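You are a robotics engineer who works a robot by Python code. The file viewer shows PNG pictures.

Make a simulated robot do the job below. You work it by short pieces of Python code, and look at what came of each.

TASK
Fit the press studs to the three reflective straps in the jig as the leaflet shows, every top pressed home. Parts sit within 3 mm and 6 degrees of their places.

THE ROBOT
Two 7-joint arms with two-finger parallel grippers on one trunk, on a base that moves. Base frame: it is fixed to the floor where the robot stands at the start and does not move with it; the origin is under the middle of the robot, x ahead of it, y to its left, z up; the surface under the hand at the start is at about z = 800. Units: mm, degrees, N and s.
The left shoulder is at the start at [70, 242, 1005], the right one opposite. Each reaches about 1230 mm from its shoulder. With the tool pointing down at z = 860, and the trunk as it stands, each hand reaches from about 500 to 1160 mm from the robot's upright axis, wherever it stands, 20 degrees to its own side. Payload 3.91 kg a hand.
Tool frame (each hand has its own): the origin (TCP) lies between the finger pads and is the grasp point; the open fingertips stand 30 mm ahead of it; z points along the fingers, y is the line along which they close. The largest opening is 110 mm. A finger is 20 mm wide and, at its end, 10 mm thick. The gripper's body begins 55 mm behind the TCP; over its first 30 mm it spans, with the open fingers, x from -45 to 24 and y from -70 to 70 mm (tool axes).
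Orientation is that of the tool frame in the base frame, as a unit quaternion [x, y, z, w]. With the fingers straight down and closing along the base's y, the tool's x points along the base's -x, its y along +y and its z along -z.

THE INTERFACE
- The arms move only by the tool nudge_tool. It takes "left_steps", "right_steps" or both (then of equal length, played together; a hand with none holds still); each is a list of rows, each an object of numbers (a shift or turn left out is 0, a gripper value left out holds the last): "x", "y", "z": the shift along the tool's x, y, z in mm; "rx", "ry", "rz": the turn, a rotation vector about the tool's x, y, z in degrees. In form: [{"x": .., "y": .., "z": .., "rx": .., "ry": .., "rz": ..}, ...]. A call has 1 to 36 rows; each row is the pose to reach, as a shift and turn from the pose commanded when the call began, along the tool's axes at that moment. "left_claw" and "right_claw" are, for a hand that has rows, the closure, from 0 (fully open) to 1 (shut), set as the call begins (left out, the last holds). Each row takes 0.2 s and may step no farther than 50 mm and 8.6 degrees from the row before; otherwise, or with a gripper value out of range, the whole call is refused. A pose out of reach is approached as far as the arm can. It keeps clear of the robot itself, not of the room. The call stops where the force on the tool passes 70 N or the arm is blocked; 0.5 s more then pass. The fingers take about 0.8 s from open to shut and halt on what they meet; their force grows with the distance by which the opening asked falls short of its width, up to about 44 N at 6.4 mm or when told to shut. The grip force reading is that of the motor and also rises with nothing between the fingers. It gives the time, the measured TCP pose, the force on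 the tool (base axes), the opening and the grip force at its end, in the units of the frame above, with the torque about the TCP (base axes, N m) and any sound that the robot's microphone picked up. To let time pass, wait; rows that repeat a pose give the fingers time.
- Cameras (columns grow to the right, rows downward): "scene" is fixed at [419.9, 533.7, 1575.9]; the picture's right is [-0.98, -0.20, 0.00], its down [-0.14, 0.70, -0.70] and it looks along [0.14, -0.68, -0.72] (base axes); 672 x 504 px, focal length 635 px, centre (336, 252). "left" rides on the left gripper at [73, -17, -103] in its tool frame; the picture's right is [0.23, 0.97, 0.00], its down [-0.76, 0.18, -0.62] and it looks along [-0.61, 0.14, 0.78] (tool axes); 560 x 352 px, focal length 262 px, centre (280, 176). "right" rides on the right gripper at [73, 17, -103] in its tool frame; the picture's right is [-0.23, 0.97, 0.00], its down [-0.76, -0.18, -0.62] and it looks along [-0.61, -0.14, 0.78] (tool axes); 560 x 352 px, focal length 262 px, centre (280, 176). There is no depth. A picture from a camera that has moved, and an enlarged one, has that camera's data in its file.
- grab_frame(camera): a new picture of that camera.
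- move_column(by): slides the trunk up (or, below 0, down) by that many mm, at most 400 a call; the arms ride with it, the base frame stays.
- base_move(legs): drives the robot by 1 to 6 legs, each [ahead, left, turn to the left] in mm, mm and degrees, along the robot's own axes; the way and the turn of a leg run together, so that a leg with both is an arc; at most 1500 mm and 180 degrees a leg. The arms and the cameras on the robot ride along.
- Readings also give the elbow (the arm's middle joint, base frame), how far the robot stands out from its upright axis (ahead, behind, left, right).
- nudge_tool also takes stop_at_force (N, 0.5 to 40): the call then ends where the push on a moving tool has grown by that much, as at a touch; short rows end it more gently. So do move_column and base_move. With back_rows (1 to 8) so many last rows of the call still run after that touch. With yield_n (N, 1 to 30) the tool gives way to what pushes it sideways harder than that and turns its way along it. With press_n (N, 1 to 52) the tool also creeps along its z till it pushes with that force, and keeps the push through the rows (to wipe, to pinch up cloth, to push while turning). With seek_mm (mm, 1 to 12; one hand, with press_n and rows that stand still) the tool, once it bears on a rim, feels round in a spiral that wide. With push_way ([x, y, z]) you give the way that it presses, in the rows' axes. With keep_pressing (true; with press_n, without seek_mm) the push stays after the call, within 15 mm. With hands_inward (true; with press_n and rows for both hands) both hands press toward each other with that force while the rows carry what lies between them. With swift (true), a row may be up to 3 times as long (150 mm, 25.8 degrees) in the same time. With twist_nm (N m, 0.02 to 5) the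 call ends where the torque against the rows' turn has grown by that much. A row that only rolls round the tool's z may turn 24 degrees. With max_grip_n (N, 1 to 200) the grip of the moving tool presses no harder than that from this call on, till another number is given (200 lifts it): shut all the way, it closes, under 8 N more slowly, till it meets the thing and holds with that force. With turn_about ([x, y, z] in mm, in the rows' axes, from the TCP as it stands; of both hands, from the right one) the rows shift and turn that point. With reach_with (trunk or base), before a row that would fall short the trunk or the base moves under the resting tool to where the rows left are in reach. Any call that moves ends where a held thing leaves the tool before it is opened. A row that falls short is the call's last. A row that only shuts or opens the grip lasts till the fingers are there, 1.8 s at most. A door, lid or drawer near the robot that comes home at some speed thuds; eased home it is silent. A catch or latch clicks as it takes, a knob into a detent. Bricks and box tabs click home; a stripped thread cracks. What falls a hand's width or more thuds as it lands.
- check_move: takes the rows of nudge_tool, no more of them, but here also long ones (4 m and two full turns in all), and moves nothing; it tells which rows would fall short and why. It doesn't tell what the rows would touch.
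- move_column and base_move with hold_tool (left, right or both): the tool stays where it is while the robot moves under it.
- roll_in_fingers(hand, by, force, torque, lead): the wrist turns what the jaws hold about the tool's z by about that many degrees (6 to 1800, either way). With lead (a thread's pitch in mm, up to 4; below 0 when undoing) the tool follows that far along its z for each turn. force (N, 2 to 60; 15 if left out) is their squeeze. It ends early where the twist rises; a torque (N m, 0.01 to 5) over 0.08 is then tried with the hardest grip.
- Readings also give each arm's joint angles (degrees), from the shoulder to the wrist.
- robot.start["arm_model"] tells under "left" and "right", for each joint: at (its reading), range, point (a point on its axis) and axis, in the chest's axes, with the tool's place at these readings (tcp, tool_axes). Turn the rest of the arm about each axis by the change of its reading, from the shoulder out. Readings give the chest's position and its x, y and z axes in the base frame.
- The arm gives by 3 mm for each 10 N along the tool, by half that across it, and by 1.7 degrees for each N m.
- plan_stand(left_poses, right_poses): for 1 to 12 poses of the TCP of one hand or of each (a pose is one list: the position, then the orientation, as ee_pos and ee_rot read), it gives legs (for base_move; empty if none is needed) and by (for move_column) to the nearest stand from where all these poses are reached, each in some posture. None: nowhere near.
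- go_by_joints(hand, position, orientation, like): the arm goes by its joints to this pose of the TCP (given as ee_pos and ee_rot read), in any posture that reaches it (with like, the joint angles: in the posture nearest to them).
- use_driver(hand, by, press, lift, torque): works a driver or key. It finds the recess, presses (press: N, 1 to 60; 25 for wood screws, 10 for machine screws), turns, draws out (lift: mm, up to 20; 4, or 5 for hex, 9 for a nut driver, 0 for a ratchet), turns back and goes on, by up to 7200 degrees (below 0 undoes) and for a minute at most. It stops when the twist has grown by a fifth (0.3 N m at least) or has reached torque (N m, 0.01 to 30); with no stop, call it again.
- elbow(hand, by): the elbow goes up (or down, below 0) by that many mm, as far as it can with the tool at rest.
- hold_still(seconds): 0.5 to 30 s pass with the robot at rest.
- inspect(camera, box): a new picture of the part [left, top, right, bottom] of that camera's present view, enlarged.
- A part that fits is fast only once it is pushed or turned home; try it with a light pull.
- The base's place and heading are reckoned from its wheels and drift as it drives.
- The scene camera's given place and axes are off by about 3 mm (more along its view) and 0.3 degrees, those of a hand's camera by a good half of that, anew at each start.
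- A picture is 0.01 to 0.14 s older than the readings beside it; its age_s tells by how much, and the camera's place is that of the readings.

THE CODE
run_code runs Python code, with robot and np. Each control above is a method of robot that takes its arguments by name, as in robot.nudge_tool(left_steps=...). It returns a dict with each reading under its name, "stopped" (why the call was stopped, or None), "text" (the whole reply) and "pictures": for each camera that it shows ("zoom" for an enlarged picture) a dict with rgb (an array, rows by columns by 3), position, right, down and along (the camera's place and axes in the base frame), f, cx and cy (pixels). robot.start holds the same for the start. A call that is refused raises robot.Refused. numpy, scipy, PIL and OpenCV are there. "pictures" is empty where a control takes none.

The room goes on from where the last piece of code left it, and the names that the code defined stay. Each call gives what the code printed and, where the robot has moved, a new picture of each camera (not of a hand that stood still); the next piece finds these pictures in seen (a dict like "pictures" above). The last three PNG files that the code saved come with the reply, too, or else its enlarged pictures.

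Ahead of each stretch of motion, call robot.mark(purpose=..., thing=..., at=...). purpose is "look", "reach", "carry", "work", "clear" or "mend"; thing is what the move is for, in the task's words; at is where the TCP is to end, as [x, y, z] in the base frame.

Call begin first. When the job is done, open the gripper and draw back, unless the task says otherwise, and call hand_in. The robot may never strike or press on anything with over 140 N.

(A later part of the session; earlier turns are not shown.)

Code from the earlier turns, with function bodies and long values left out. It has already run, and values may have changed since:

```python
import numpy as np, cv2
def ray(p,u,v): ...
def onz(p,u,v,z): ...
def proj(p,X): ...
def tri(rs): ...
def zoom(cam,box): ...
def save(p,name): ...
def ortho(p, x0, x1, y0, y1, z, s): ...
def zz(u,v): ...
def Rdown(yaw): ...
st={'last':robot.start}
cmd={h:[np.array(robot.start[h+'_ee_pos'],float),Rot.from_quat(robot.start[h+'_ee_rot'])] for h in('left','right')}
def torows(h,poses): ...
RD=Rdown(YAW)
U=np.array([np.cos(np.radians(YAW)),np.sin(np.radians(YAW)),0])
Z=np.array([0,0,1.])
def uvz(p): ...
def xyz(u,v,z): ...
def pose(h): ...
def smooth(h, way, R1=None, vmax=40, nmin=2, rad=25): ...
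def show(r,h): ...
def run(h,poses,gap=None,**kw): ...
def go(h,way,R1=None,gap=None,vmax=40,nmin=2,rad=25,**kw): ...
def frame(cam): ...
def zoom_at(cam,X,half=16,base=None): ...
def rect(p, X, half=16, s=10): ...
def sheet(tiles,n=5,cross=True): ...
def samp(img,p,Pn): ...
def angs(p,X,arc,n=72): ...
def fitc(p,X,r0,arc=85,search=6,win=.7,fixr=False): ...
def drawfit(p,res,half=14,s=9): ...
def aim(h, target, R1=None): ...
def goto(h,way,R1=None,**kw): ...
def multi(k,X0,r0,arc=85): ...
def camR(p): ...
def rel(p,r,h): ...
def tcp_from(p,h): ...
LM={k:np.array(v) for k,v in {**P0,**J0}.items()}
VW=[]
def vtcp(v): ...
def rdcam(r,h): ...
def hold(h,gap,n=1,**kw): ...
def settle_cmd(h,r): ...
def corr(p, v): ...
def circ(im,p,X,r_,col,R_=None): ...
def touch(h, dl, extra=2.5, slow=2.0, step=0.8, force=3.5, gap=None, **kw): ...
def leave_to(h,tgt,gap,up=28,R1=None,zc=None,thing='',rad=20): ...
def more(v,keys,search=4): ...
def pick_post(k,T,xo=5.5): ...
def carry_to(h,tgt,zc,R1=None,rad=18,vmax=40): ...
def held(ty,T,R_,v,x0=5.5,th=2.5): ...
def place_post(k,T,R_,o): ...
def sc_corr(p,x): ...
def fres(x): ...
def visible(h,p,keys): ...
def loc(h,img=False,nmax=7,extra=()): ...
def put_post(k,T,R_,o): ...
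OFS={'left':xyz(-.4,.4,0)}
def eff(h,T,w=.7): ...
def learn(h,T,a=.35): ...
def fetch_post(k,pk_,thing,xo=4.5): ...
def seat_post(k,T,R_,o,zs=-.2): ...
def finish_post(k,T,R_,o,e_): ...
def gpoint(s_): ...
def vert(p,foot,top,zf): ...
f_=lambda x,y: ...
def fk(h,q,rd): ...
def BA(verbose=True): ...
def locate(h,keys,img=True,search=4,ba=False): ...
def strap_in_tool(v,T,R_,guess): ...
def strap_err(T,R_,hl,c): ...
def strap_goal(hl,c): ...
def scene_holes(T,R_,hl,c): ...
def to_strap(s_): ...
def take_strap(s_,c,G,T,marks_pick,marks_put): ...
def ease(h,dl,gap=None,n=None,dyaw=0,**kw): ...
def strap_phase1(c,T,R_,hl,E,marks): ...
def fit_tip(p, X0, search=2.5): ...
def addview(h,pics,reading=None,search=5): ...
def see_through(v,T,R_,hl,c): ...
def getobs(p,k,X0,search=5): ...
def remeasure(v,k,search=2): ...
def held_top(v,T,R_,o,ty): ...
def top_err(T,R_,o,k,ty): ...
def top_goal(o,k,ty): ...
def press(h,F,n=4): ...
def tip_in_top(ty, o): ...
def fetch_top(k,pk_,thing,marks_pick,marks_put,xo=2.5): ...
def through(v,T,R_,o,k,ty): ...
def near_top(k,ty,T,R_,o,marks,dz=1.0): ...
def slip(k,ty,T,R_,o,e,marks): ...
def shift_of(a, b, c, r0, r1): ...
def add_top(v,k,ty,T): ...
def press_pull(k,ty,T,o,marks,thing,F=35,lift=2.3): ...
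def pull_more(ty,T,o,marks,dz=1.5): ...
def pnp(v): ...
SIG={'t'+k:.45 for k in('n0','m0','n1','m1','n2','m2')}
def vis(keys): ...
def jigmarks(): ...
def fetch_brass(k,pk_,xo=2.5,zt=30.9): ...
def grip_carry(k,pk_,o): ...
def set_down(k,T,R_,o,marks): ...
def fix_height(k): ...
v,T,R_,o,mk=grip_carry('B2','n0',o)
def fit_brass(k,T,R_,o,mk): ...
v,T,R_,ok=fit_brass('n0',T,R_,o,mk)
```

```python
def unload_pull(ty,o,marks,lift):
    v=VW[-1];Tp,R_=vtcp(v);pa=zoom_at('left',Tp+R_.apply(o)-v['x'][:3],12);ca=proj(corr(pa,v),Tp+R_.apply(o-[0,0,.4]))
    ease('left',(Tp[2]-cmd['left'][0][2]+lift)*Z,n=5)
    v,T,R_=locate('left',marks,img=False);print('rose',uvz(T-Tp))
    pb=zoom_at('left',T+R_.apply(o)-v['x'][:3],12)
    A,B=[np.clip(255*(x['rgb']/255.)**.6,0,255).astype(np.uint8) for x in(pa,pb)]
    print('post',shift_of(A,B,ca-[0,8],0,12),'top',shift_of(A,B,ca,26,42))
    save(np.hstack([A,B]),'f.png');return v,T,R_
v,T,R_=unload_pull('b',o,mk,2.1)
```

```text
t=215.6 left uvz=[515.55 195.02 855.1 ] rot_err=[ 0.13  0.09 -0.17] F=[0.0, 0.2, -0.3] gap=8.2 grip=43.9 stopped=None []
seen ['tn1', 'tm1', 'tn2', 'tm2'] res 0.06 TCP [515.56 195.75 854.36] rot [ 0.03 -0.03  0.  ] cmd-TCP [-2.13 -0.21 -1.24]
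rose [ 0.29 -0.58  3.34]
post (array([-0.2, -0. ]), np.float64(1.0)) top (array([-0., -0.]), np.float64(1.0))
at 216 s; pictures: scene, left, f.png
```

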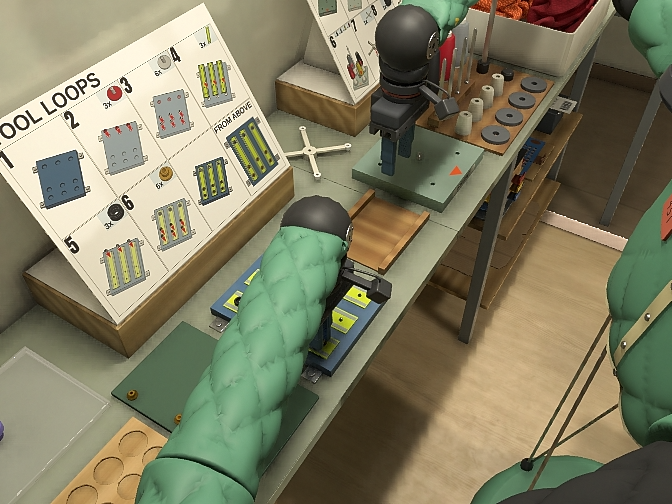

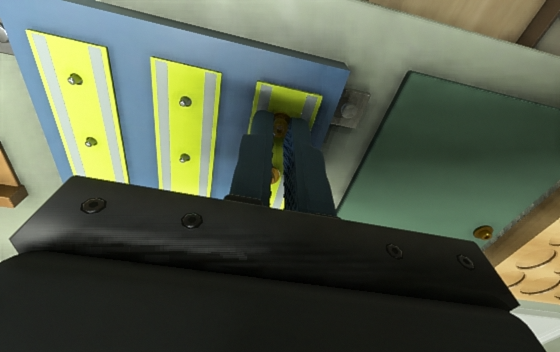

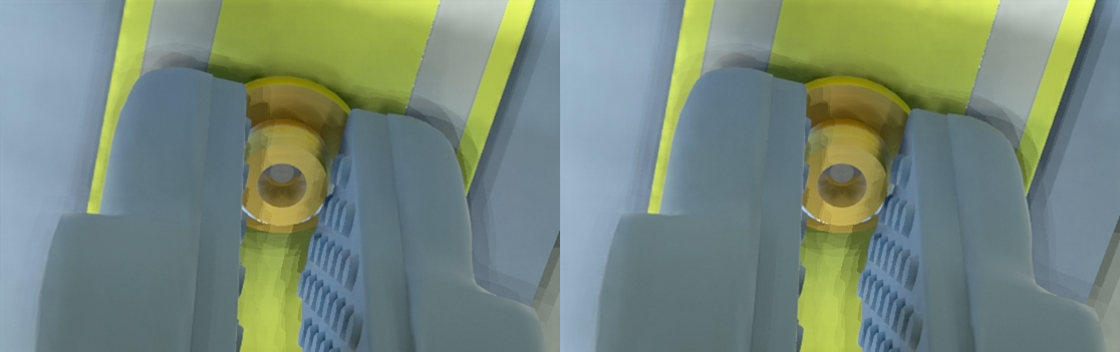

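```python
v,T,R_=set_down('n0',T,R_,o,mk)
assert T[2]-st['Tp'][2]<.9
add_top(v,'n0','b',T)
def fetch_brass(k,pk_,xo=2.5,zt=31.2):
    thing='brass stud';ty='b'
    robot.mark(purpose='reach',thing=thing,at=[float(x) for x in LM[k]+xo*U+zt*Z])
    leave_to('left',LM[k]+xo*U+(zt+15)*Z+OFS['left'],19,zc=882,rad=16)
    v,T,R_=locate('left',list(dict.fromkeys(vis(jigmarks())+[k])),img=False)
    ok,Xn,tl=remeasure(v,k,3);assert ok
    LM[k]=Xn.copy()
    E=eff('left',T,.6);E[2]=.5*T[2]+.5*(cmd['left'][0][2]+.2)
    ease('left',LM[k]+xo*U+zt*Z-E)
    v,T,R_=locate('left',list(dict.fromkeys(vis(jigmarks())+[k])),img=False);o=R_.inv().apply(LM[k]-T);print('flange in tool',o);learn('left',T,.25)
    q1=zoom_at('left',T+R_.apply([4,0,28]),14);st['q1']=q1
    if abs(o[1])>3 or not 30.2<o[2]<32.5 or abs(o[0])>6.5:
        save(q1,'f.png');st['o']=o;raise Exception('check the pick')
    return grip_carry(k,pk_,o)
v,T,R_,o,mk=fetch_brass('B3','m1')
```

```text
axis from pocket [ 0.22 -1.34]
t=216.4 left uvz=[515.07 196.55 851.2 ] rot_err=[ 0.    0.   -0.17] F=[0.7, 0.9, 2.3] gap=8.2 grip=44.5 stopped=None []
seen ['tn1', 'tm1', 'tn2', 'tm2', 'B4'] res 0.06 TCP [514.77 196.83 851.04] rot [ 0.06 -0.14  0.04] cmd-TCP [-1.51 -0.22 -1.67]
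from pressed [-0.51  0.51  0.02] axis from pocket [-0.52 -0.21]
bn0 [-0.09  0.47  0.  ] (np.float64(2.270116472490114), np.float64(0.010500541694093979))
t=218.8 left uvz=[611.22 298.84 857.3 ] rot_err=[ 0.13  0.09 -0.17] F=[0.1, 0.8, -0.6] gap=19.4 grip=0.2 stopped=None []
seen ['B4', 'B5', 'B3'] res 0.01 TCP [611.51 299.11 857.38] rot [ 0.1   0.   -0.04] cmd-TCP [-2.12  1.05 -0.76]
re B3 True [-0.    0.01  0.  ] 7.81
t=220.3 left uvz=[610.18 299.63 843.1 ] rot_err=[ 0.13  0.09 -0.17] F=[0.3, -0.7, 0.3] gap=19.4 grip=0.1 stopped=None []
seen ['B4', 'B5', 'B3'] res 0.02 TCP [610.41 300.06 842.92] rot [ 0.15 -0.02  0.01] cmd-TCP [-0.9   0.81 -1.77]
flange in tool [ 1.08  0.71 32.5 ]
t=221.1 left uvz=[611.32 299.73 843.9 ] rot_err=[ 0.23 -0.04 -0.17] F=[0.3, 0.2, 0.8] gap=8.0 grip=43.8 stopped=None []
t=223.3 left uvz=[553.37 141.33 862.4 ] rot_err=[ 0.13  0.09 -0.15] F=[-0.2, 0.4, -0.6] gap=8.0 grip=43.7 stopped=None []
seen ['tn1', 'tn2', 'tm2', 'bm0', 'bn0', 'B5'] res 1.08 TCP [553.74 140.95 863.21] rot [ 0.18 -0.13  0.07] cmd-TCP [-2.92 -0.07  0.35]
held [ 0.82  0.05 27.6 ] 2.276 0.027 71
error [ 1.18 -0.16  5.65]
at 223 s; pictures: scene, left, s.png, f.png
```

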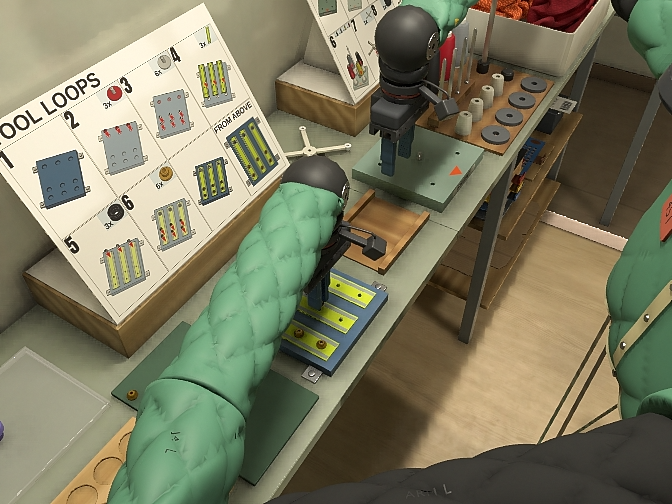

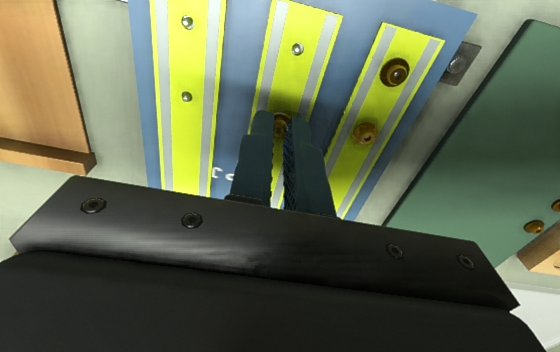

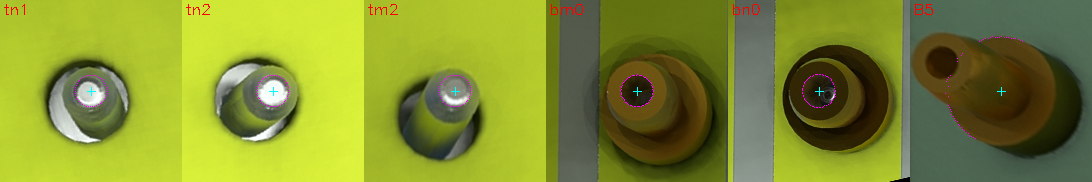

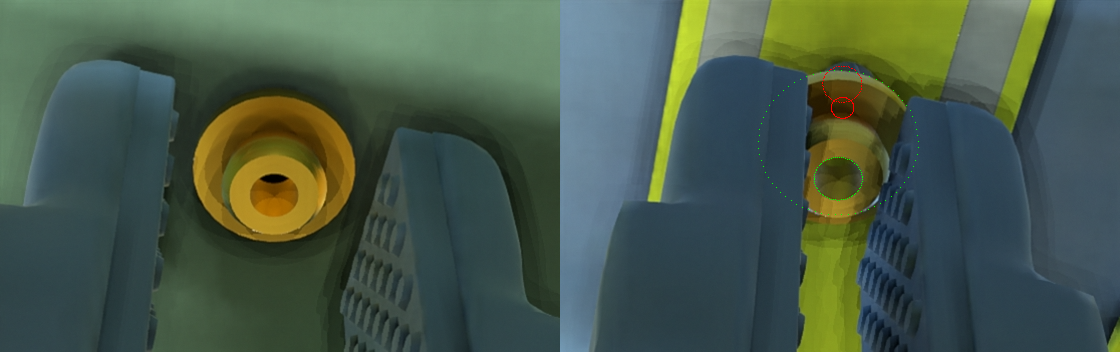

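```python
def fit_brass(k,T,R_,o,mk,lift=1.6):
    v,T,R_,e=near_top(k,'b',T,R_,o,mk,dz=1.4)
    v,T,R_,e,ok=slip(k,'b',T,R_,o,e,mk);snap='snap' in st['last']['text']
    if not ok:print('not on the post');return v,T,R_,False
    robot.mark(purpose='work',thing='brass stud',at=[float(x) for x in np.r_[T[:2],LM['t'+k][2]-5.3+6.8+o[2]]])
    r=press('left',35);snap=snap or 'snap' in r['text']
    v,Tp,R_=locate('left',mk,img=False);print('pressed',uvz(top_err(Tp,R_,o,k,'b')),'snap',snap)
    cmd['left'][0][2]=Tp[2]-.395*r['left_wrist_force'][2];st['Tp']=Tp
    if not snap:save(zoom_at('left',Tp+R_.apply(o),12),'f.png');return v,Tp,R_,False
    v,T,R_=unload_pull('b',o,mk,lift)
    return v,T,R_,True
v,T,R_,ok=fit_brass('m1',T,R_,o,mk)
```

```text
t=224.5 left uvz=[551.33 141.62 858.8 ] rot_err=[ 0.13  0.09 -0.17] F=[-0.3, 0.1, -1.0] gap=8.0 grip=44.1 stopped=None []
seen ['tn1', 'tn2', 'tm2', 'bm0', 'B5'] res 0.19 TCP [551.02 141.16 858.76] rot [0.31 0.03 0.03] cmd-TCP [-0.94 -0.24  0.55]
error [-1.66  0.1   1.2 ]
t=225.4 left uvz=[552.5  140.78 855.2 ] rot_err=[ 0.23 -0.04 -0.17] F=[0.5, -0.2, 0.4] gap=8.0 grip=44.1 stopped=None []
seen ['tn1', 'tn2', 'tm2', 'bm0', 'B5'] res 0.10 TCP [552.78 141.08 855.63] rot [ 0.23 -0.05  0.03] cmd-TCP [-1.37 -0.24 -0.52]
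error [ 0.16 -0.02 -1.93]
t=226.6 left uvz=[553.84 140.65 850.7 ] rot_err=[ 0.25  0.07 -0.39] F=[-2.3, 4.1, 32.1] gap=8.0 grip=44.5 stopped=None ['heard: snap']
seen ['tn1', 'tn2', 'tm2', 'bm0'] res 0.05 TCP [553.41 141.24 850.66] rot [ 0.18  0.01 -0.23] cmd-TCP [-2.   -0.4   4.44]
pressed [ 0.76  0.11 -6.9 ] snap True
t=228.0 left uvz=[553.47 141.04 852.6 ] rot_err=[ 0.04  0.23 -0.28] F=[0.1, 0.5, 0.7] gap=8.0 grip=43.8 stopped=None []
seen ['tn1', 'tn2', 'tm2', 'bm0'] res 0.05 TCP [553.34 141.89 852.89] rot [0.22 0.03 0.03] cmd-TCP [-1.93 -1.05 -0.62]
rose [-0.07  0.64  2.22]
post (array([-0., -0.]), np.float64(1.0)) top (array([-0., -0.]), np.float64(1.0))
at 228 s; pictures: scene, left, f.png
```

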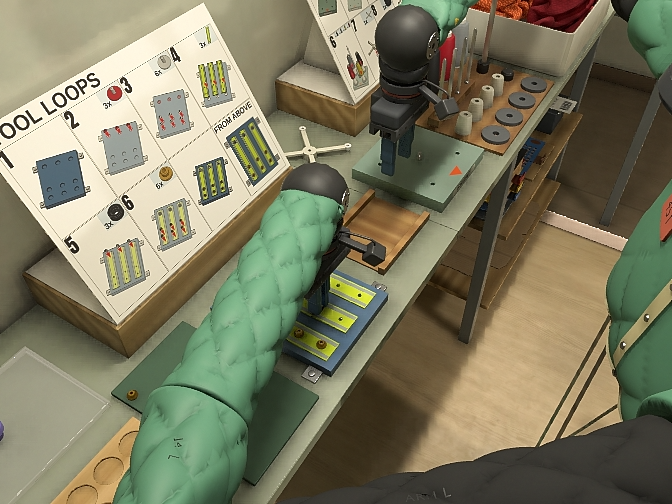

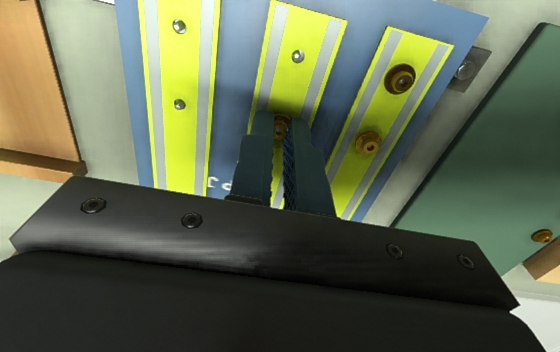

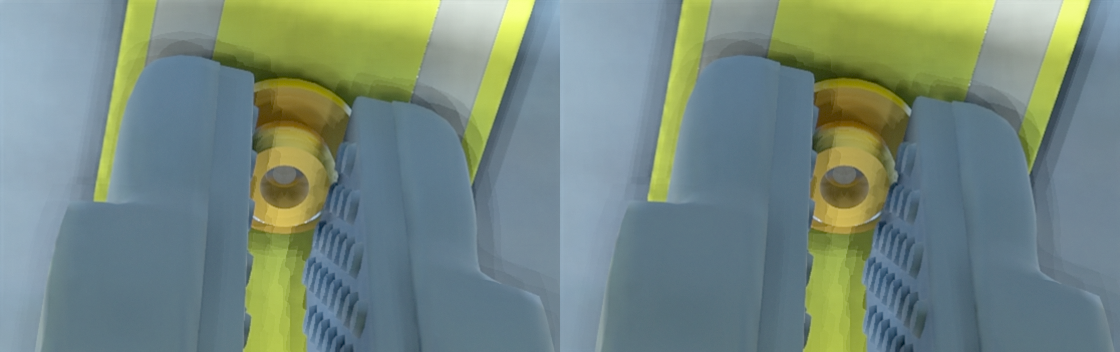

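```python
v,T,R_=set_down('m1',T,R_,o,mk)
assert T[2]-st['Tp'][2]<.9
add_top(v,'m1','b',T)
v,T,R_,o,mk=fetch_brass('B4','n1',zt=30.9)
```

```text
axis from pocket [0.5  0.74]
t=228.9 left uvz=[551.97 140.79 851.8 ] rot_err=[ 0.13  0.09 -0.28] F=[1.1, -0.2, 0.2] gap=8.0 grip=44.6 stopped=None []
seen ['tn1', 'tn2', 'tm2', 'bm0'] res 0.16 TCP [552.45 141.05 851.15] rot [ 0.11  0.04 -0.04] cmd-TCP [-1.44 -0.8  -1.51]
from pressed [-0.95 -0.19  0.48] axis from pocket [-0.38 -0.16]
bm1 [-0.11 -0.13  0.  ] (np.float64(2.2655689345639503), np.float64(0.009871784778830328))
t=232.1 left uvz=[584.42 396.37 856.6 ] rot_err=[ 0.15  0.2  -0.28] F=[0.8, 0.2, -0.5] gap=19.1 grip=0.0 stopped=None []
seen ['B4'] res 0.00 TCP [584.29 397.14 856.31] rot [ 0.17  0.05 -0.01] cmd-TCP [-2.25 -2.25  0.02]
re B4 True [-0.01 -0.01  0.  ] 7.76
t=233.6 left uvz=[584.13 393.47 841.6 ] rot_err=[ 0.15  0.2  -0.28] F=[0.9, -0.2, -0.7] gap=19.1 grip=0.0 stopped=None []
seen ['B4'] res 0.00 TCP [584.44 394.29 841.68] rot [ 0.19  0.05 -0.01] cmd-TCP [-2.6  -0.19 -0.45]
flange in tool [ 3.08  0.8  31.27]
t=234.4 left uvz=[583.94 393.4  841.4 ] rot_err=[ 0.15  0.2  -0.28] F=[0.1, -0.8, -0.2] gap=8.1 grip=44.2 stopped=None []
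t=237.3 left uvz=[516.62 140.69 862.9 ] rot_err=[ 0.11 -0.02 -0.03] F=[0.1, -0.4, 0.1] gap=8.1 grip=44.5 stopped=None []
seen ['tn2', 'tm2', 'bm0', 'bn0'] res 0.15 TCP [516.78 140.96 861.56] rot [-0.09 -0.08  0.12] cmd-TCP [-2.76  0.13  0.77]
held [ 3.04 -0.02 26.37] 2.304 0.029 71
error [ 0.89 -0.56  5.22]
at 237 s; pictures: scene, left, s.png, f.png
```

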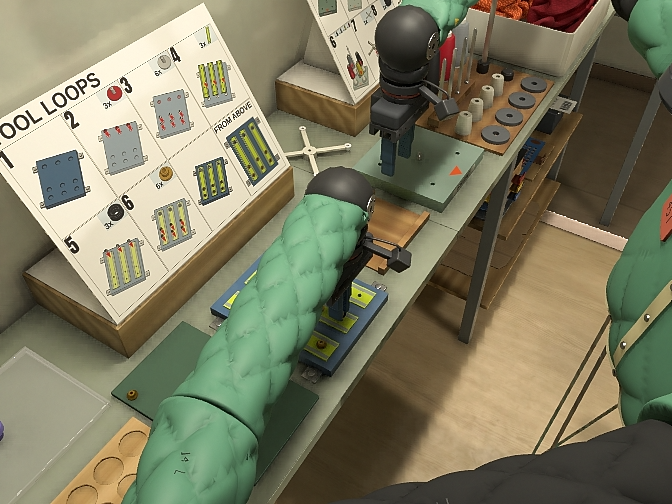

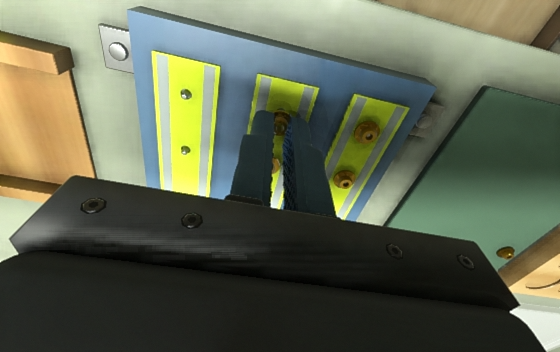

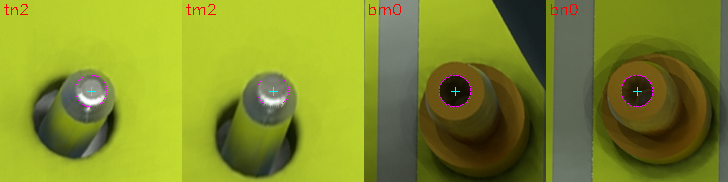

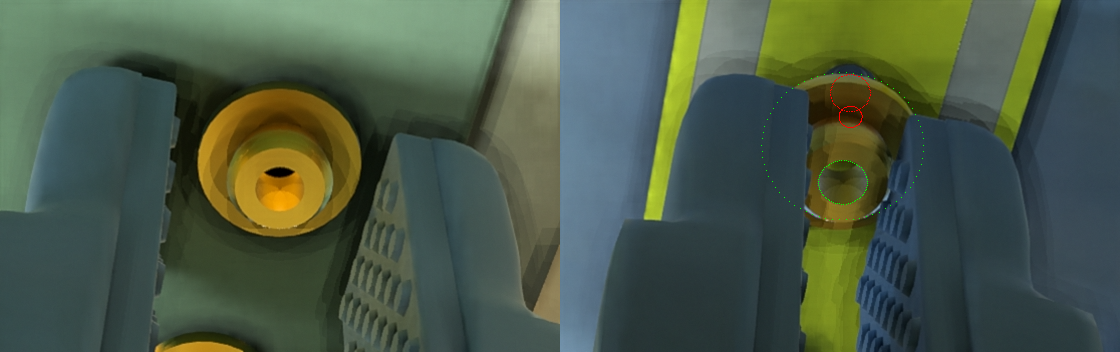

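```python
OFS['left']=xyz(-1.9,-.3,0)
v,T,R_,ok=fit_brass('n1',T,R_,o,mk,lift=1.3)
```

```text
t=238.3 left uvz=[515.89 142.34 858.7 ] rot_err=[ 0.11 -0.02 -0.03] F=[0.3, 0.2, 0.0] gap=8.1 grip=43.5 stopped=None []
seen ['tn2', 'tm2', 'bm0', 'bn0'] res 0.07 TCP [515.82 141.92 858.44] rot [-0.14  0.    0.06] cmd-TCP [-2.26 -0.5   0.07]
error [-0.1   0.37  2.1 ]
t=239.2 left uvz=[514.12 139.96 854.5 ] rot_err=[ 0.11 -0.02 -0.03] F=[-0.3, -0.9, 0.0] gap=8.1 grip=43.4 stopped=None []
seen ['tn2', 'tm2', 'bm0', 'bn0'] res 0.06 TCP [515.16 141.26 853.86] rot [-0.05 -0.06  0.11] cmd-TCP [-1.51 -0.13 -0.46]
error [-0.76 -0.24 -2.47]
t=240.3 left uvz=[514.37 141.55 851.5 ] rot_err=[-0.02 -0.11 -0.28] F=[0.3, 3.4, 33.9] gap=8.1 grip=44.3 stopped=None ['heard: snap']
seen ['tn2', 'tm2', 'bm0', 'bn0'] res 0.09 TCP [515.49 141.15 850.66] rot [-0.12 -0.27 -0.13] cmd-TCP [-1.84 -0.02  2.74]
pressed [-0.3  -0.33 -5.68] snap True
t=241.8 left uvz=[515.34 140.96 853.3 ] rot_err=[-0.11  0.02 -0.03] F=[-0.2, 0.5, 0.4] gap=8.1 grip=43.9 stopped=None []
seen ['tn2', 'tm2', 'bm0', 'bn0'] res 0.07 TCP [515.09 141.49 853.58] rot [-0.09 -0.05  0.06] cmd-TCP [-1.44 -0.36 -1.61]
rose [-0.4   0.34  2.91]
post (array([-0. ,  6.2]), np.float64(0.99)) top (array([-0. ,  6.2]), np.float64(0.99))
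at 242 s; pictures: scene, left, f.png
```

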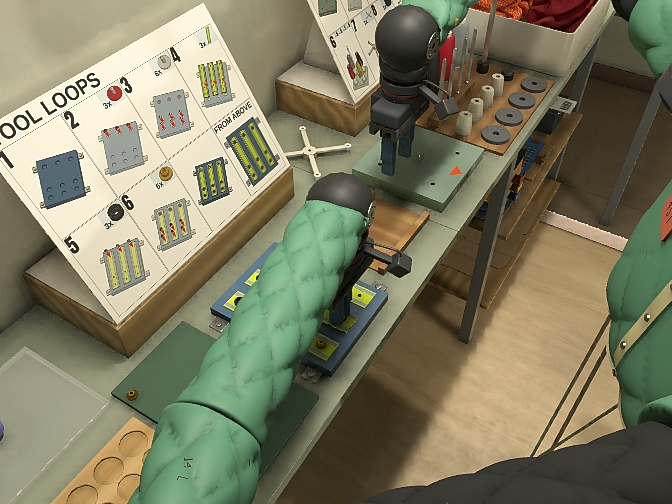

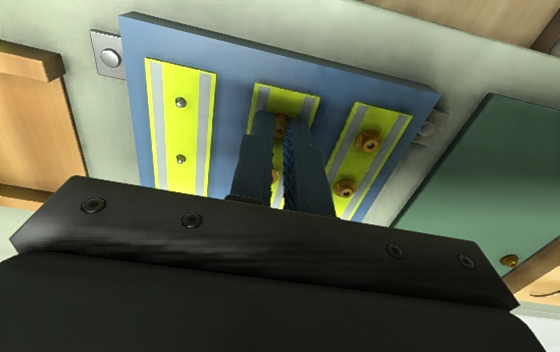

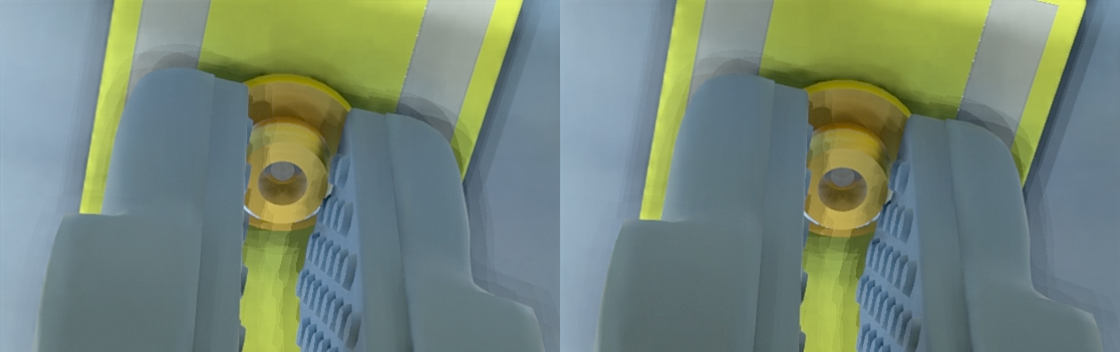

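```python
v,T,R_=set_down('n1',T,R_,o,mk)
assert T[2]-st['Tp'][2]<.9
add_top(v,'n1','b',T);SIG['bm1']=.7
v,T,R_,o,mk=fetch_brass('B5','m2',zt=30.9)
```

```text
axis from pocket [-0.85  0.24]
t=242.7 left uvz=[515.4  141.09 851.7 ] rot_err=[-0.09  0.13 -0.03] F=[-0.1, 0.9, 0.4] gap=8.1 grip=44.1 stopped=None []
seen ['tn2', 'tm2', 'bm0', 'bn0'] res 0.07 TCP [516.29 140.64 851.16] rot [-0.08  0.03  0.02] cmd-TCP [-1.96  0.3  -2.52]
from pressed [ 0.8  -0.51  0.5 ] axis from pocket [ 0.3  -0.62]
bn1 [ 0.93 -0.77  0.  ] (np.float64(2.267514142816455), np.float64(0.01233949213098784))
t=246.1 left uvz=[612.16 395.09 857.9 ] rot_err=[-0.09  0.13 -0.03] F=[0.8, 0.2, -0.4] gap=19.0 grip=0.1 stopped=None []
seen ['B5'] res 0.01 TCP [613.14 394.54 857.29] rot [-0.08  0.04 -0.03] cmd-TCP [-2.35 -1.05 -0.96]
re B5 True [0.01 0.01 0.  ] 7.79
t=247.5 left uvz=[612.93 392.49 842.3 ] rot_err=[-0.09  0.13 -0.03] F=[1.2, 0.0, -0.6] gap=19.0 grip=0.1 stopped=None []
seen ['B5'] res 0.00 TCP [613.7  393.43 841.17] rot [-0.02 -0.02  0.02] cmd-TCP [-3.04 -0.21 -0.42]
flange in tool [ 3.42  0.43 30.74]
t=248.1 left uvz=[612.74 392.42 842.4 ] rot_err=[ 0.13  0.09 -0.15] F=[1.1, 0.7, 0.4] gap=8.5 grip=43.4 stopped=None []
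t=251.6 left uvz=[555.92  85.63 860.7 ] rot_err=[ 0.13  0.09 -0.15] F=[0.6, -0.3, -0.3] gap=8.5 grip=44.1 stopped=None []
  far off: bm1 1.25
seen ['tn2', 'bm0', 'bn0', 'bm1', 'bn1'] res 1.25 TCP [556.4   85.61 861.04] rot [ 0.11  0.04 -0.03] cmd-TCP [-2.98 -0.46  0.77]
held [ 2.94  0.09 25.84] 2.29 0.06 72
error [1.15 0.19 5.24]
at 252 s; pictures: scene, left, s.png, f.png
```

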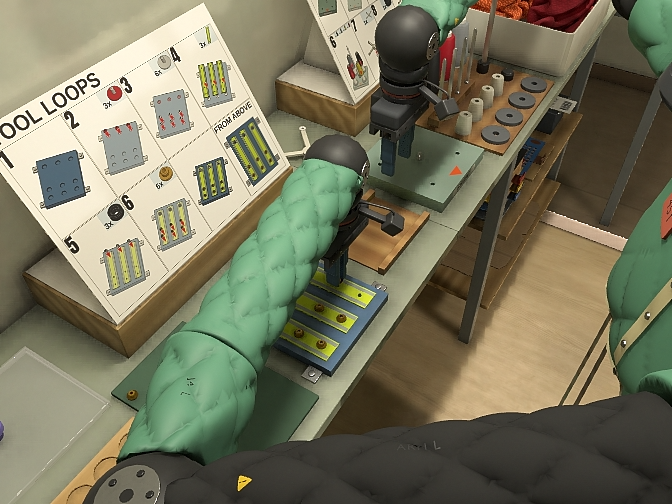

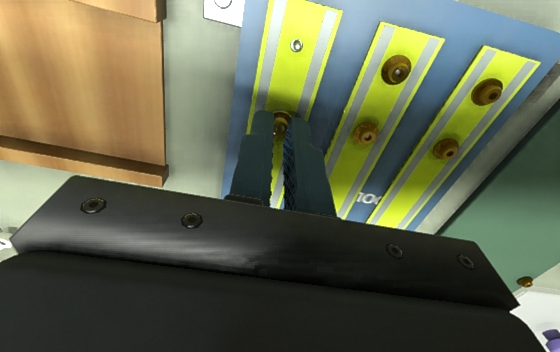

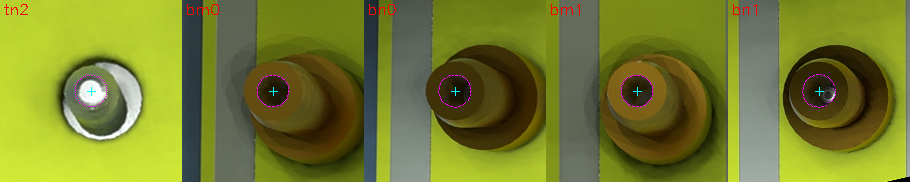

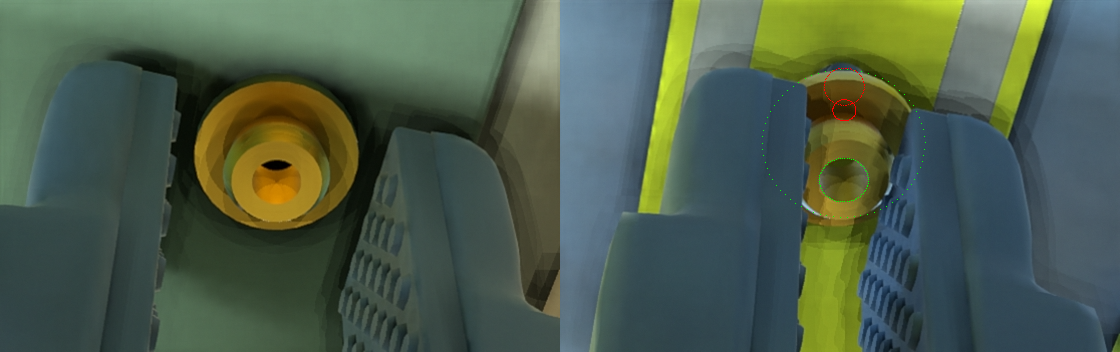

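```python
ok,Xn,tl=remeasure(v,'bm1');LM['bm1']=Xn.copy();SIG.pop('bm1',None)
for k in('m0','n0','m1','n1'):print(k,uvz(LM['b'+k]-LM[k]))
OFS['left']=xyz(-2.1,-.3,0)
v,T,R_,ok=fit_brass('m2',T,R_,o,mk,lift=1.0)
```

```text
re bm1 True [1.23 0.05 0.  ] 2.26
m0 [0.08 0.44 8.9 ]
n0 [-0.04  0.06  8.9 ]
m1 [ 0.95 -0.11  8.9 ]
n1 [ 0.53 -0.45  8.9 ]
t=252.5 left uvz=[555.97  86.08 858.1 ] rot_err=[ 0.13  0.09 -0.15] F=[-0.1, 0.6, 1.7] gap=8.5 grip=44.0 stopped=None []
seen ['tn2', 'bm0', 'bn0', 'bm1', 'bn1'] res 0.10 TCP [556.08  85.55 857.72] rot [ 0.05  0.02 -0.01] cmd-TCP [-3.37 -0.51  0.25]
error [0.85 0.1  1.92]
t=253.6 left uvz=[554.1   84.52 855.1 ] rot_err=[ 0.11 -0.02 -0.15] F=[0.8, -0.1, 1.4] gap=8.5 grip=44.1 stopped=None []
seen ['tn2', 'bm0', 'bn0', 'bm1'] res 0.13 TCP [553.74  85.11 854.  ] rot [0.01 0.09 0.02] cmd-TCP [-1.71 -0.16 -0.95]
error [-1.52 -0.37 -1.8 ]
not on the post
at 254 s; pictures: scene, left, f.png
```

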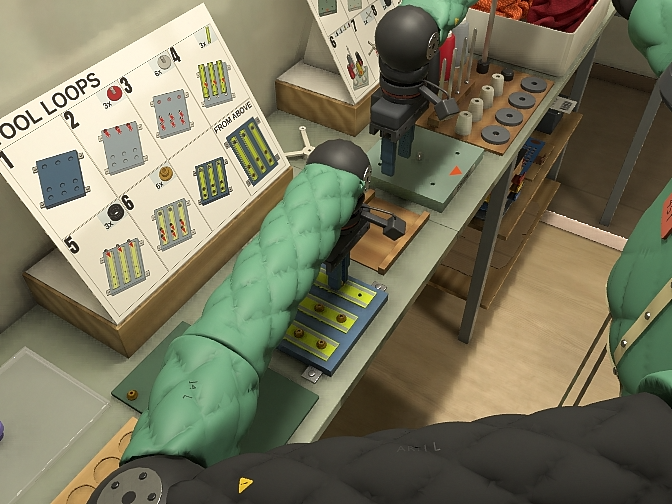

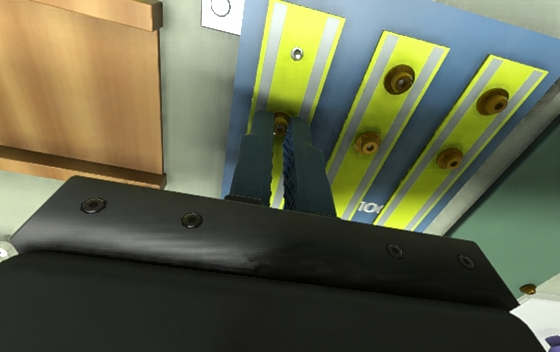

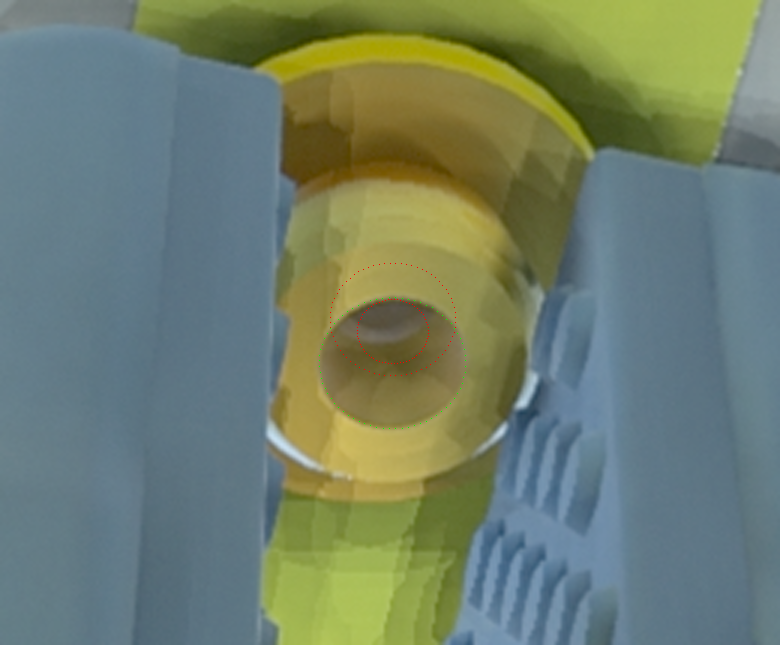

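```python
ax=T+R_.apply(o+[0,0,6]);print(uvz(ax-LM['m2']))
ease('left',np.r_[(LM['m2']-ax)[:2]*.7,-1.0],n=2);snap='snap' in st['last']['text']
v,T,R_=locate('left',mk,img=False);ax=T+R_.apply(o+[0,0,6]);print('axis from pocket',uvz(ax-LM['m2']),uvz(top_err(T,R_,o,'m2','b')))
def press_brass(k,T,o,mk,snap,lift):
    robot.mark(purpose='work',thing='brass stud',at=[float(x) for x in np.r_[T[:2],LM['t'+k][2]-5.3+6.8+o[2]]])
    r=press('left',35);snap=snap or 'snap' in r['text']
    v,Tp,R_=locate('left',mk,img=False);print('pressed',uvz(top_err(Tp,R_,o,k,'b')),'snap',snap)
    cmd['left'][0][2]=Tp[2]-.395*r['left_wrist_force'][2];st['Tp']=Tp
    if not snap:save(zoom_at('left',Tp+R_.apply(o),12),'f.png');return v,Tp,R_,False
    v,T,R_=unload_pull('b',o,mk,lift)
    return v,T,R_,True
if np.linalg.norm((ax-LM['m2'])[:2])<.9: v,T,R_,ok=press_brass('m2',T,o,mk,snap,1.0)
```

```text
[-1.38 -0.15  6.3 ]
t=254.2 left uvz=[554.51  84.56 853.1 ] rot_err=[ 0.13  0.09 -0.15] F=[0.2, 0.3, -0.8] gap=8.5 grip=43.8 stopped=None []
seen ['tn2', 'bm0', 'bn0', 'bm1', 'bn1'] res 0.07 TCP [554.49  85.61 852.93] rot [0.07 0.06 0.06] cmd-TCP [-1.5  -0.56 -0.88]
axis from pocket [-0.62  0.39  5.23] [-0.76  0.17 -2.87]
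t=255.2 left uvz=[553.82  84.41 850.9 ] rot_err=[ 0.04  0.23 -0.15] F=[-2.3, 3.5, 35.8] gap=8.5 grip=44.4 stopped=None ['heard: snap']
seen ['tn2', 'bm0', 'bn0', 'bm1'] res 0.07 TCP [554.36  85.01 850.19] rot [-0.03  0.06  0.13] cmd-TCP [-1.37  0.05  1.86]
pressed [-0.87 -0.5  -5.61] snap True
t=256.3 left uvz=[555.04  85.41 851.4 ] rot_err=[ 0.15  0.2  -0.15] F=[-0.1, 0.1, 0.5] gap=8.5 grip=44.1 stopped=None []
seen ['tn2', 'bm0', 'bn0', 'bm1', 'bn1'] res 0.06 TCP [555.61  85.26 850.75] rot [-0.02  0.14  0.02] cmd-TCP [-2.61 -0.2   0.44]
rose [1.25 0.25 0.56]
post (array([-0.2,  0.2]), np.float64(1.0)) top (array([-0., -0.]), np.float64(1.0))
at 256 s; pictures: scene, left, f.png
```

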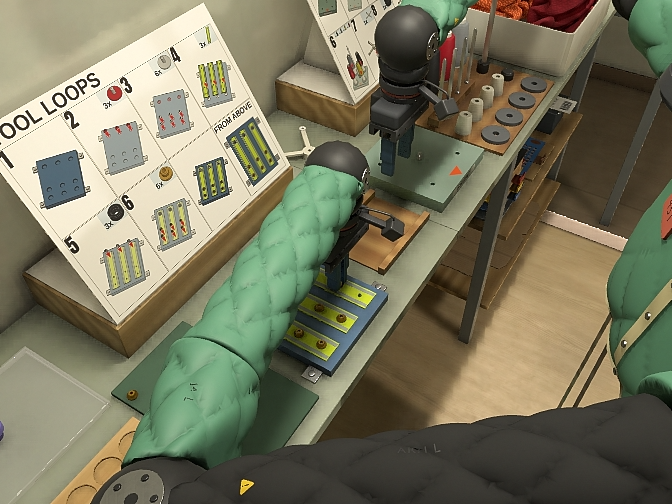

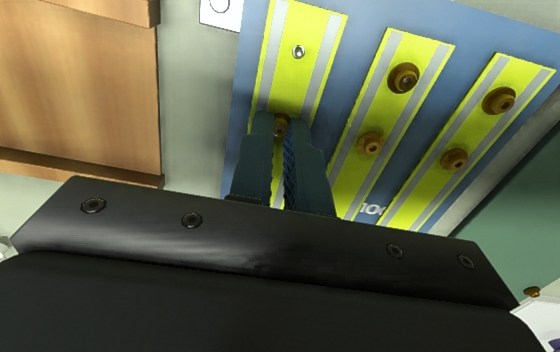

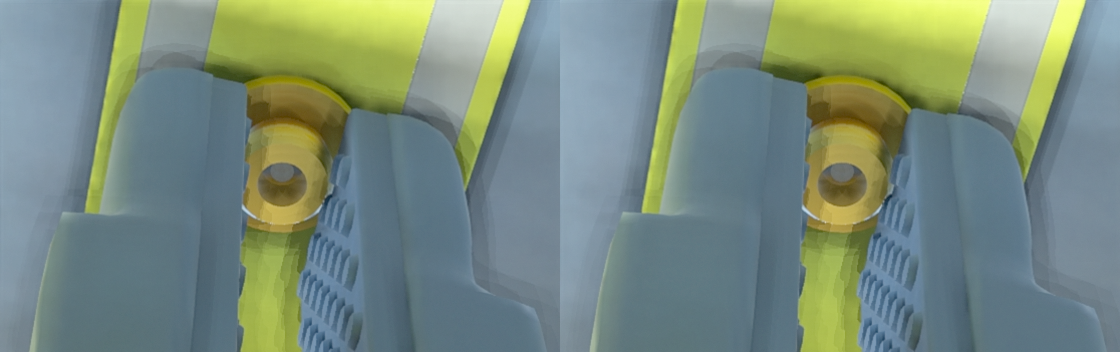

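```python
add_top(v,'m2','b',T)
v,T,R_,o,mk=fetch_brass('B6','n2',xo=2,zt=30.9)
```

```text
bm2 [ 0.74 -0.3   0.  ] (np.float64(2.260788837458327), np.float64(0.0097824439875005))
t=260.3 left uvz=[692.84 399.71 857.2 ] rot_err=[ 0.23 -0.04 -0.15] F=[-0.6, -0.8, -0.3] gap=19.2 grip=0.0 stopped=None []
seen ['B6'] res 0.00 TCP [692.82 399.48 857.06] rot [ 0.2  -0.07 -0.02] cmd-TCP [-2.22  0.93 -0.74]
re B6 True [0.01 0.   0.  ] 7.8
t=261.7 left uvz=[692.74 401.38 843.3 ] rot_err=[ 0.23 -0.04 -0.15] F=[0.1, 0.4, 0.0] gap=19.2 grip=0.0 stopped=None []
seen ['B6'] res 0.00 TCP [692.64 400.67 842.69] rot [ 0.11 -0.06 -0.11] cmd-TCP [-1.96  0.26 -1.83]
flange in tool [ 1.63  0.02 32.26]
t=262.3 left uvz=[693.14 401.74 843.2 ] rot_err=[ 0.23 -0.04 -0.15] F=[-0.1, -0.4, 1.3] gap=8.0 grip=44.0 stopped=None []
t=266.2 left uvz=[514.25  83.89 864.1 ] rot_err=[ 0.23 -0.04 -0.15] F=[-0.3, -0.2, 0.6] gap=8.0 grip=43.5 stopped=None []
seen ['bm0', 'bn0', 'bm1', 'bn1'] res 0.12 TCP [514.97  84.83 863.92] rot [ 0.16 -0.12 -0.04] cmd-TCP [-2.05  0.29 -0.6 ]
held [ 1.66 -0.09 27.36] 2.302 0.033 70
error [-0.24 -0.56  6.59]
at 266 s; pictures: scene, left, s.png, f.png
```

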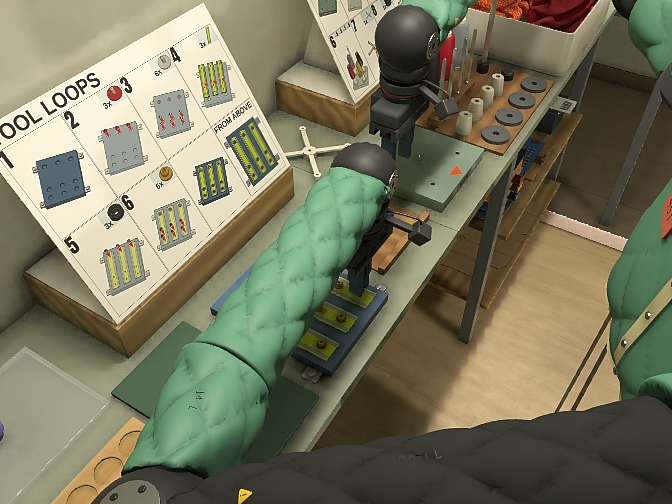

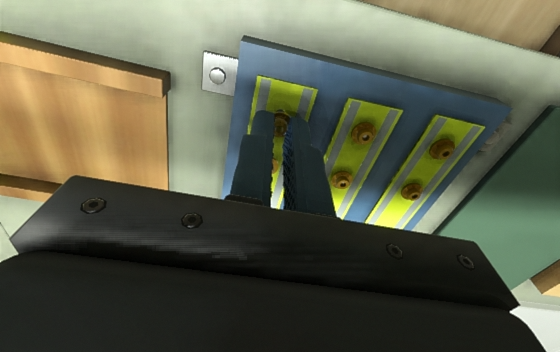

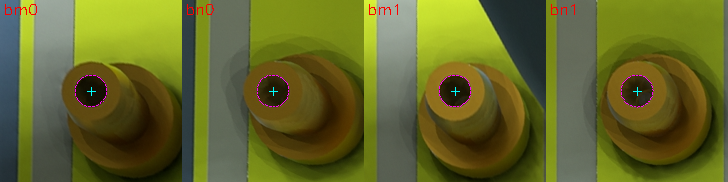

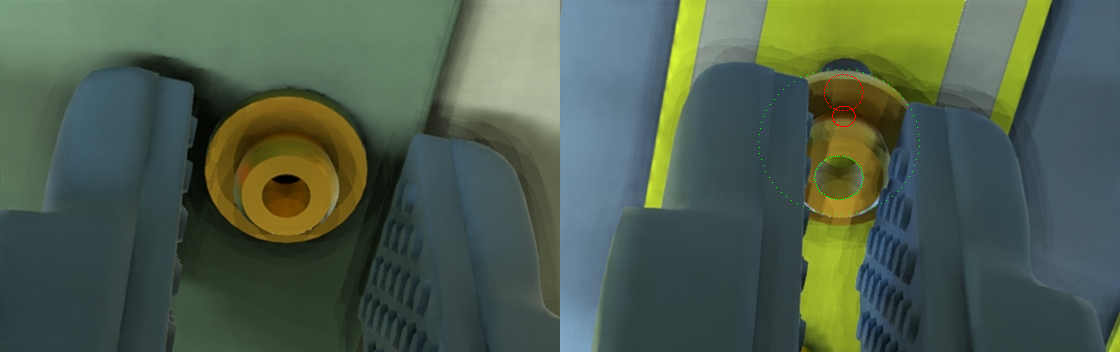

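```python
print(uvz(LM['tn2']-LM['n2']))
v,T,R_,ok=fit_brass('n2',T,R_,o,mk,lift=1.0)
```

```text
[0.45 0.17 7.3 ]
t=267.1 left uvz=[512.52  85.05 859.2 ] rot_err=[ 0.25  0.07 -0.15] F=[0.5, -1.1, -0.3] gap=8.0 grip=44.4 stopped=None []
seen ['bm0', 'bn0', 'bm1', 'bn1'] res 0.06 TCP [513.66  85.27 859.35] rot [ 0.15 -0.03 -0.01] cmd-TCP [-0.63  0.16 -1.22]
error [-1.6  -0.15  2.03]
t=268.1 left uvz=[516.85  84.34 854.  ] rot_err=[ 0.25  0.07 -0.15] F=[-2.9, 0.6, 2.8] gap=8.0 grip=44.2 stopped=None []
seen ['bm0', 'bn0', 'bm1', 'bn1'] res 0.05 TCP [516.05  84.71 854.24] rot [0.19 0.1  0.02] cmd-TCP [-1.73  0.83 -1.14]
error [ 0.7  -0.7  -3.08]
t=269.2 left uvz=[515.29  85.35 850.3 ] rot_err=[ 0.4   0.28 -0.39] F=[-4.0, 3.3, 34.5] gap=8.0 grip=43.6 stopped=None ['heard: snap']
seen ['bm0', 'bn0', 'bm1', 'bn1'] res 0.04 TCP [515.76  84.94 850.47] rot [ 0.14 -0.01 -0.14] cmd-TCP [-1.44  0.61  2.64]
pressed [ 0.49 -0.48 -6.86] snap True
t=270.8 left uvz=[516.04  85.64 853.3 ] rot_err=[ 0.13  0.09 -0.03] F=[-0.3, 0.1, 0.6] gap=8.0 grip=43.6 stopped=None []
seen ['bm0', 'bn0', 'bm1', 'bn1'] res 0.02 TCP [516.05  85.08 852.84] rot [ 0.12 -0.08  0.02] cmd-TCP [-1.73  0.46 -1.37]
rose [0.29 0.14 2.37]
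post (array([-0., -0.]), np.float64(1.0)) top (array([-0., -0.]), np.float64(1.0))
at 271 s; pictures: scene, left, f.png
```

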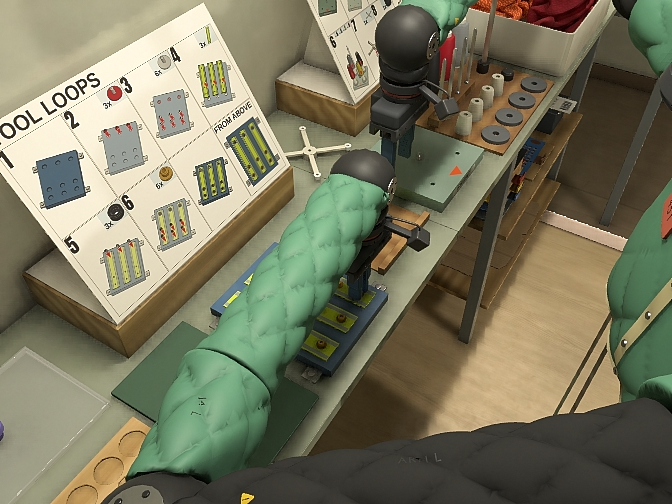

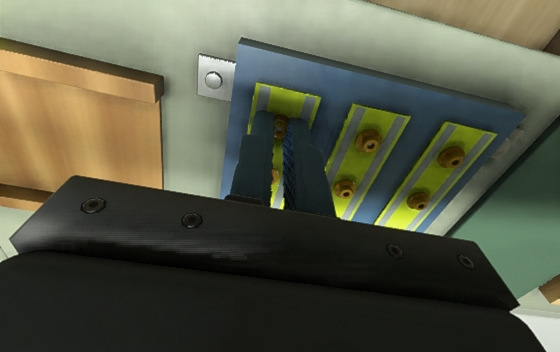

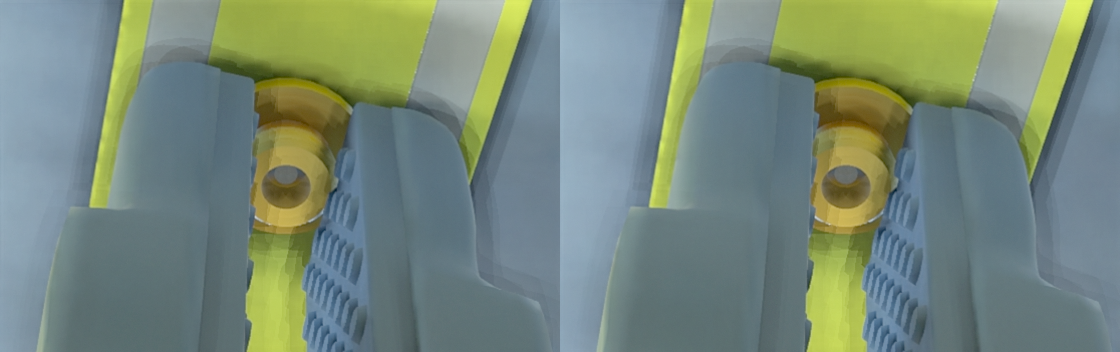

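```python
v,T,R_=set_down('n2',T,R_,o,mk)
assert T[2]-st['Tp'][2]<.9
add_top(v,'n2','b',T)
VA=v;PA={k:corr(zoom_at('left',LM[k]-v['x'][:3],12),v) for k in('bm0','bn0','bm1','bn1')}
end=xyz(545,285,965)
robot.mark(purpose='clear',thing='brass stud',at=[float(x) for x in end])
c0=cmd['left'][0].copy()
r=run('left',[(c0,cmd['left'][1])]+smooth('left',[c0+75*Z,end],RD,rad=45),gap=40)
save(zoom('scene',[205,240,385,375]),'j.png')
save(zoom('left',[0,0,300,190]),'k.png')
```

```text
axis from pocket [ 1.27 -0.17]
t=271.5 left uvz=[517.2   85.97 851.6 ] rot_err=[ 0.25  0.07 -0.03] F=[-1.2, 0.4, 0.4] gap=8.0 grip=43.7 stopped=None []
seen ['bm0', 'bn0', 'bm1', 'bn1'] res 0.07 TCP [515.61  84.94 851.04] rot [0.16 0.1  0.05] cmd-TCP [-2.3   0.74 -2.34]
from pressed [-0.15 -0.    0.57] axis from pocket [ 0.72 -0.33]
bn2 [ 0.44 -0.37  0.  ] (np.float64(2.2654798997934926), np.float64(0.008242391470085986))
t=274.7 left uvz=[547.99 284.57 968.1 ] rot_err=[ 0.4   0.28 -0.15] F=[-0.3, -0.2, 0.3] gap=39.9 grip=0.1 stopped=None []
at 275 s; pictures: scene, left, j.png, k.png
```

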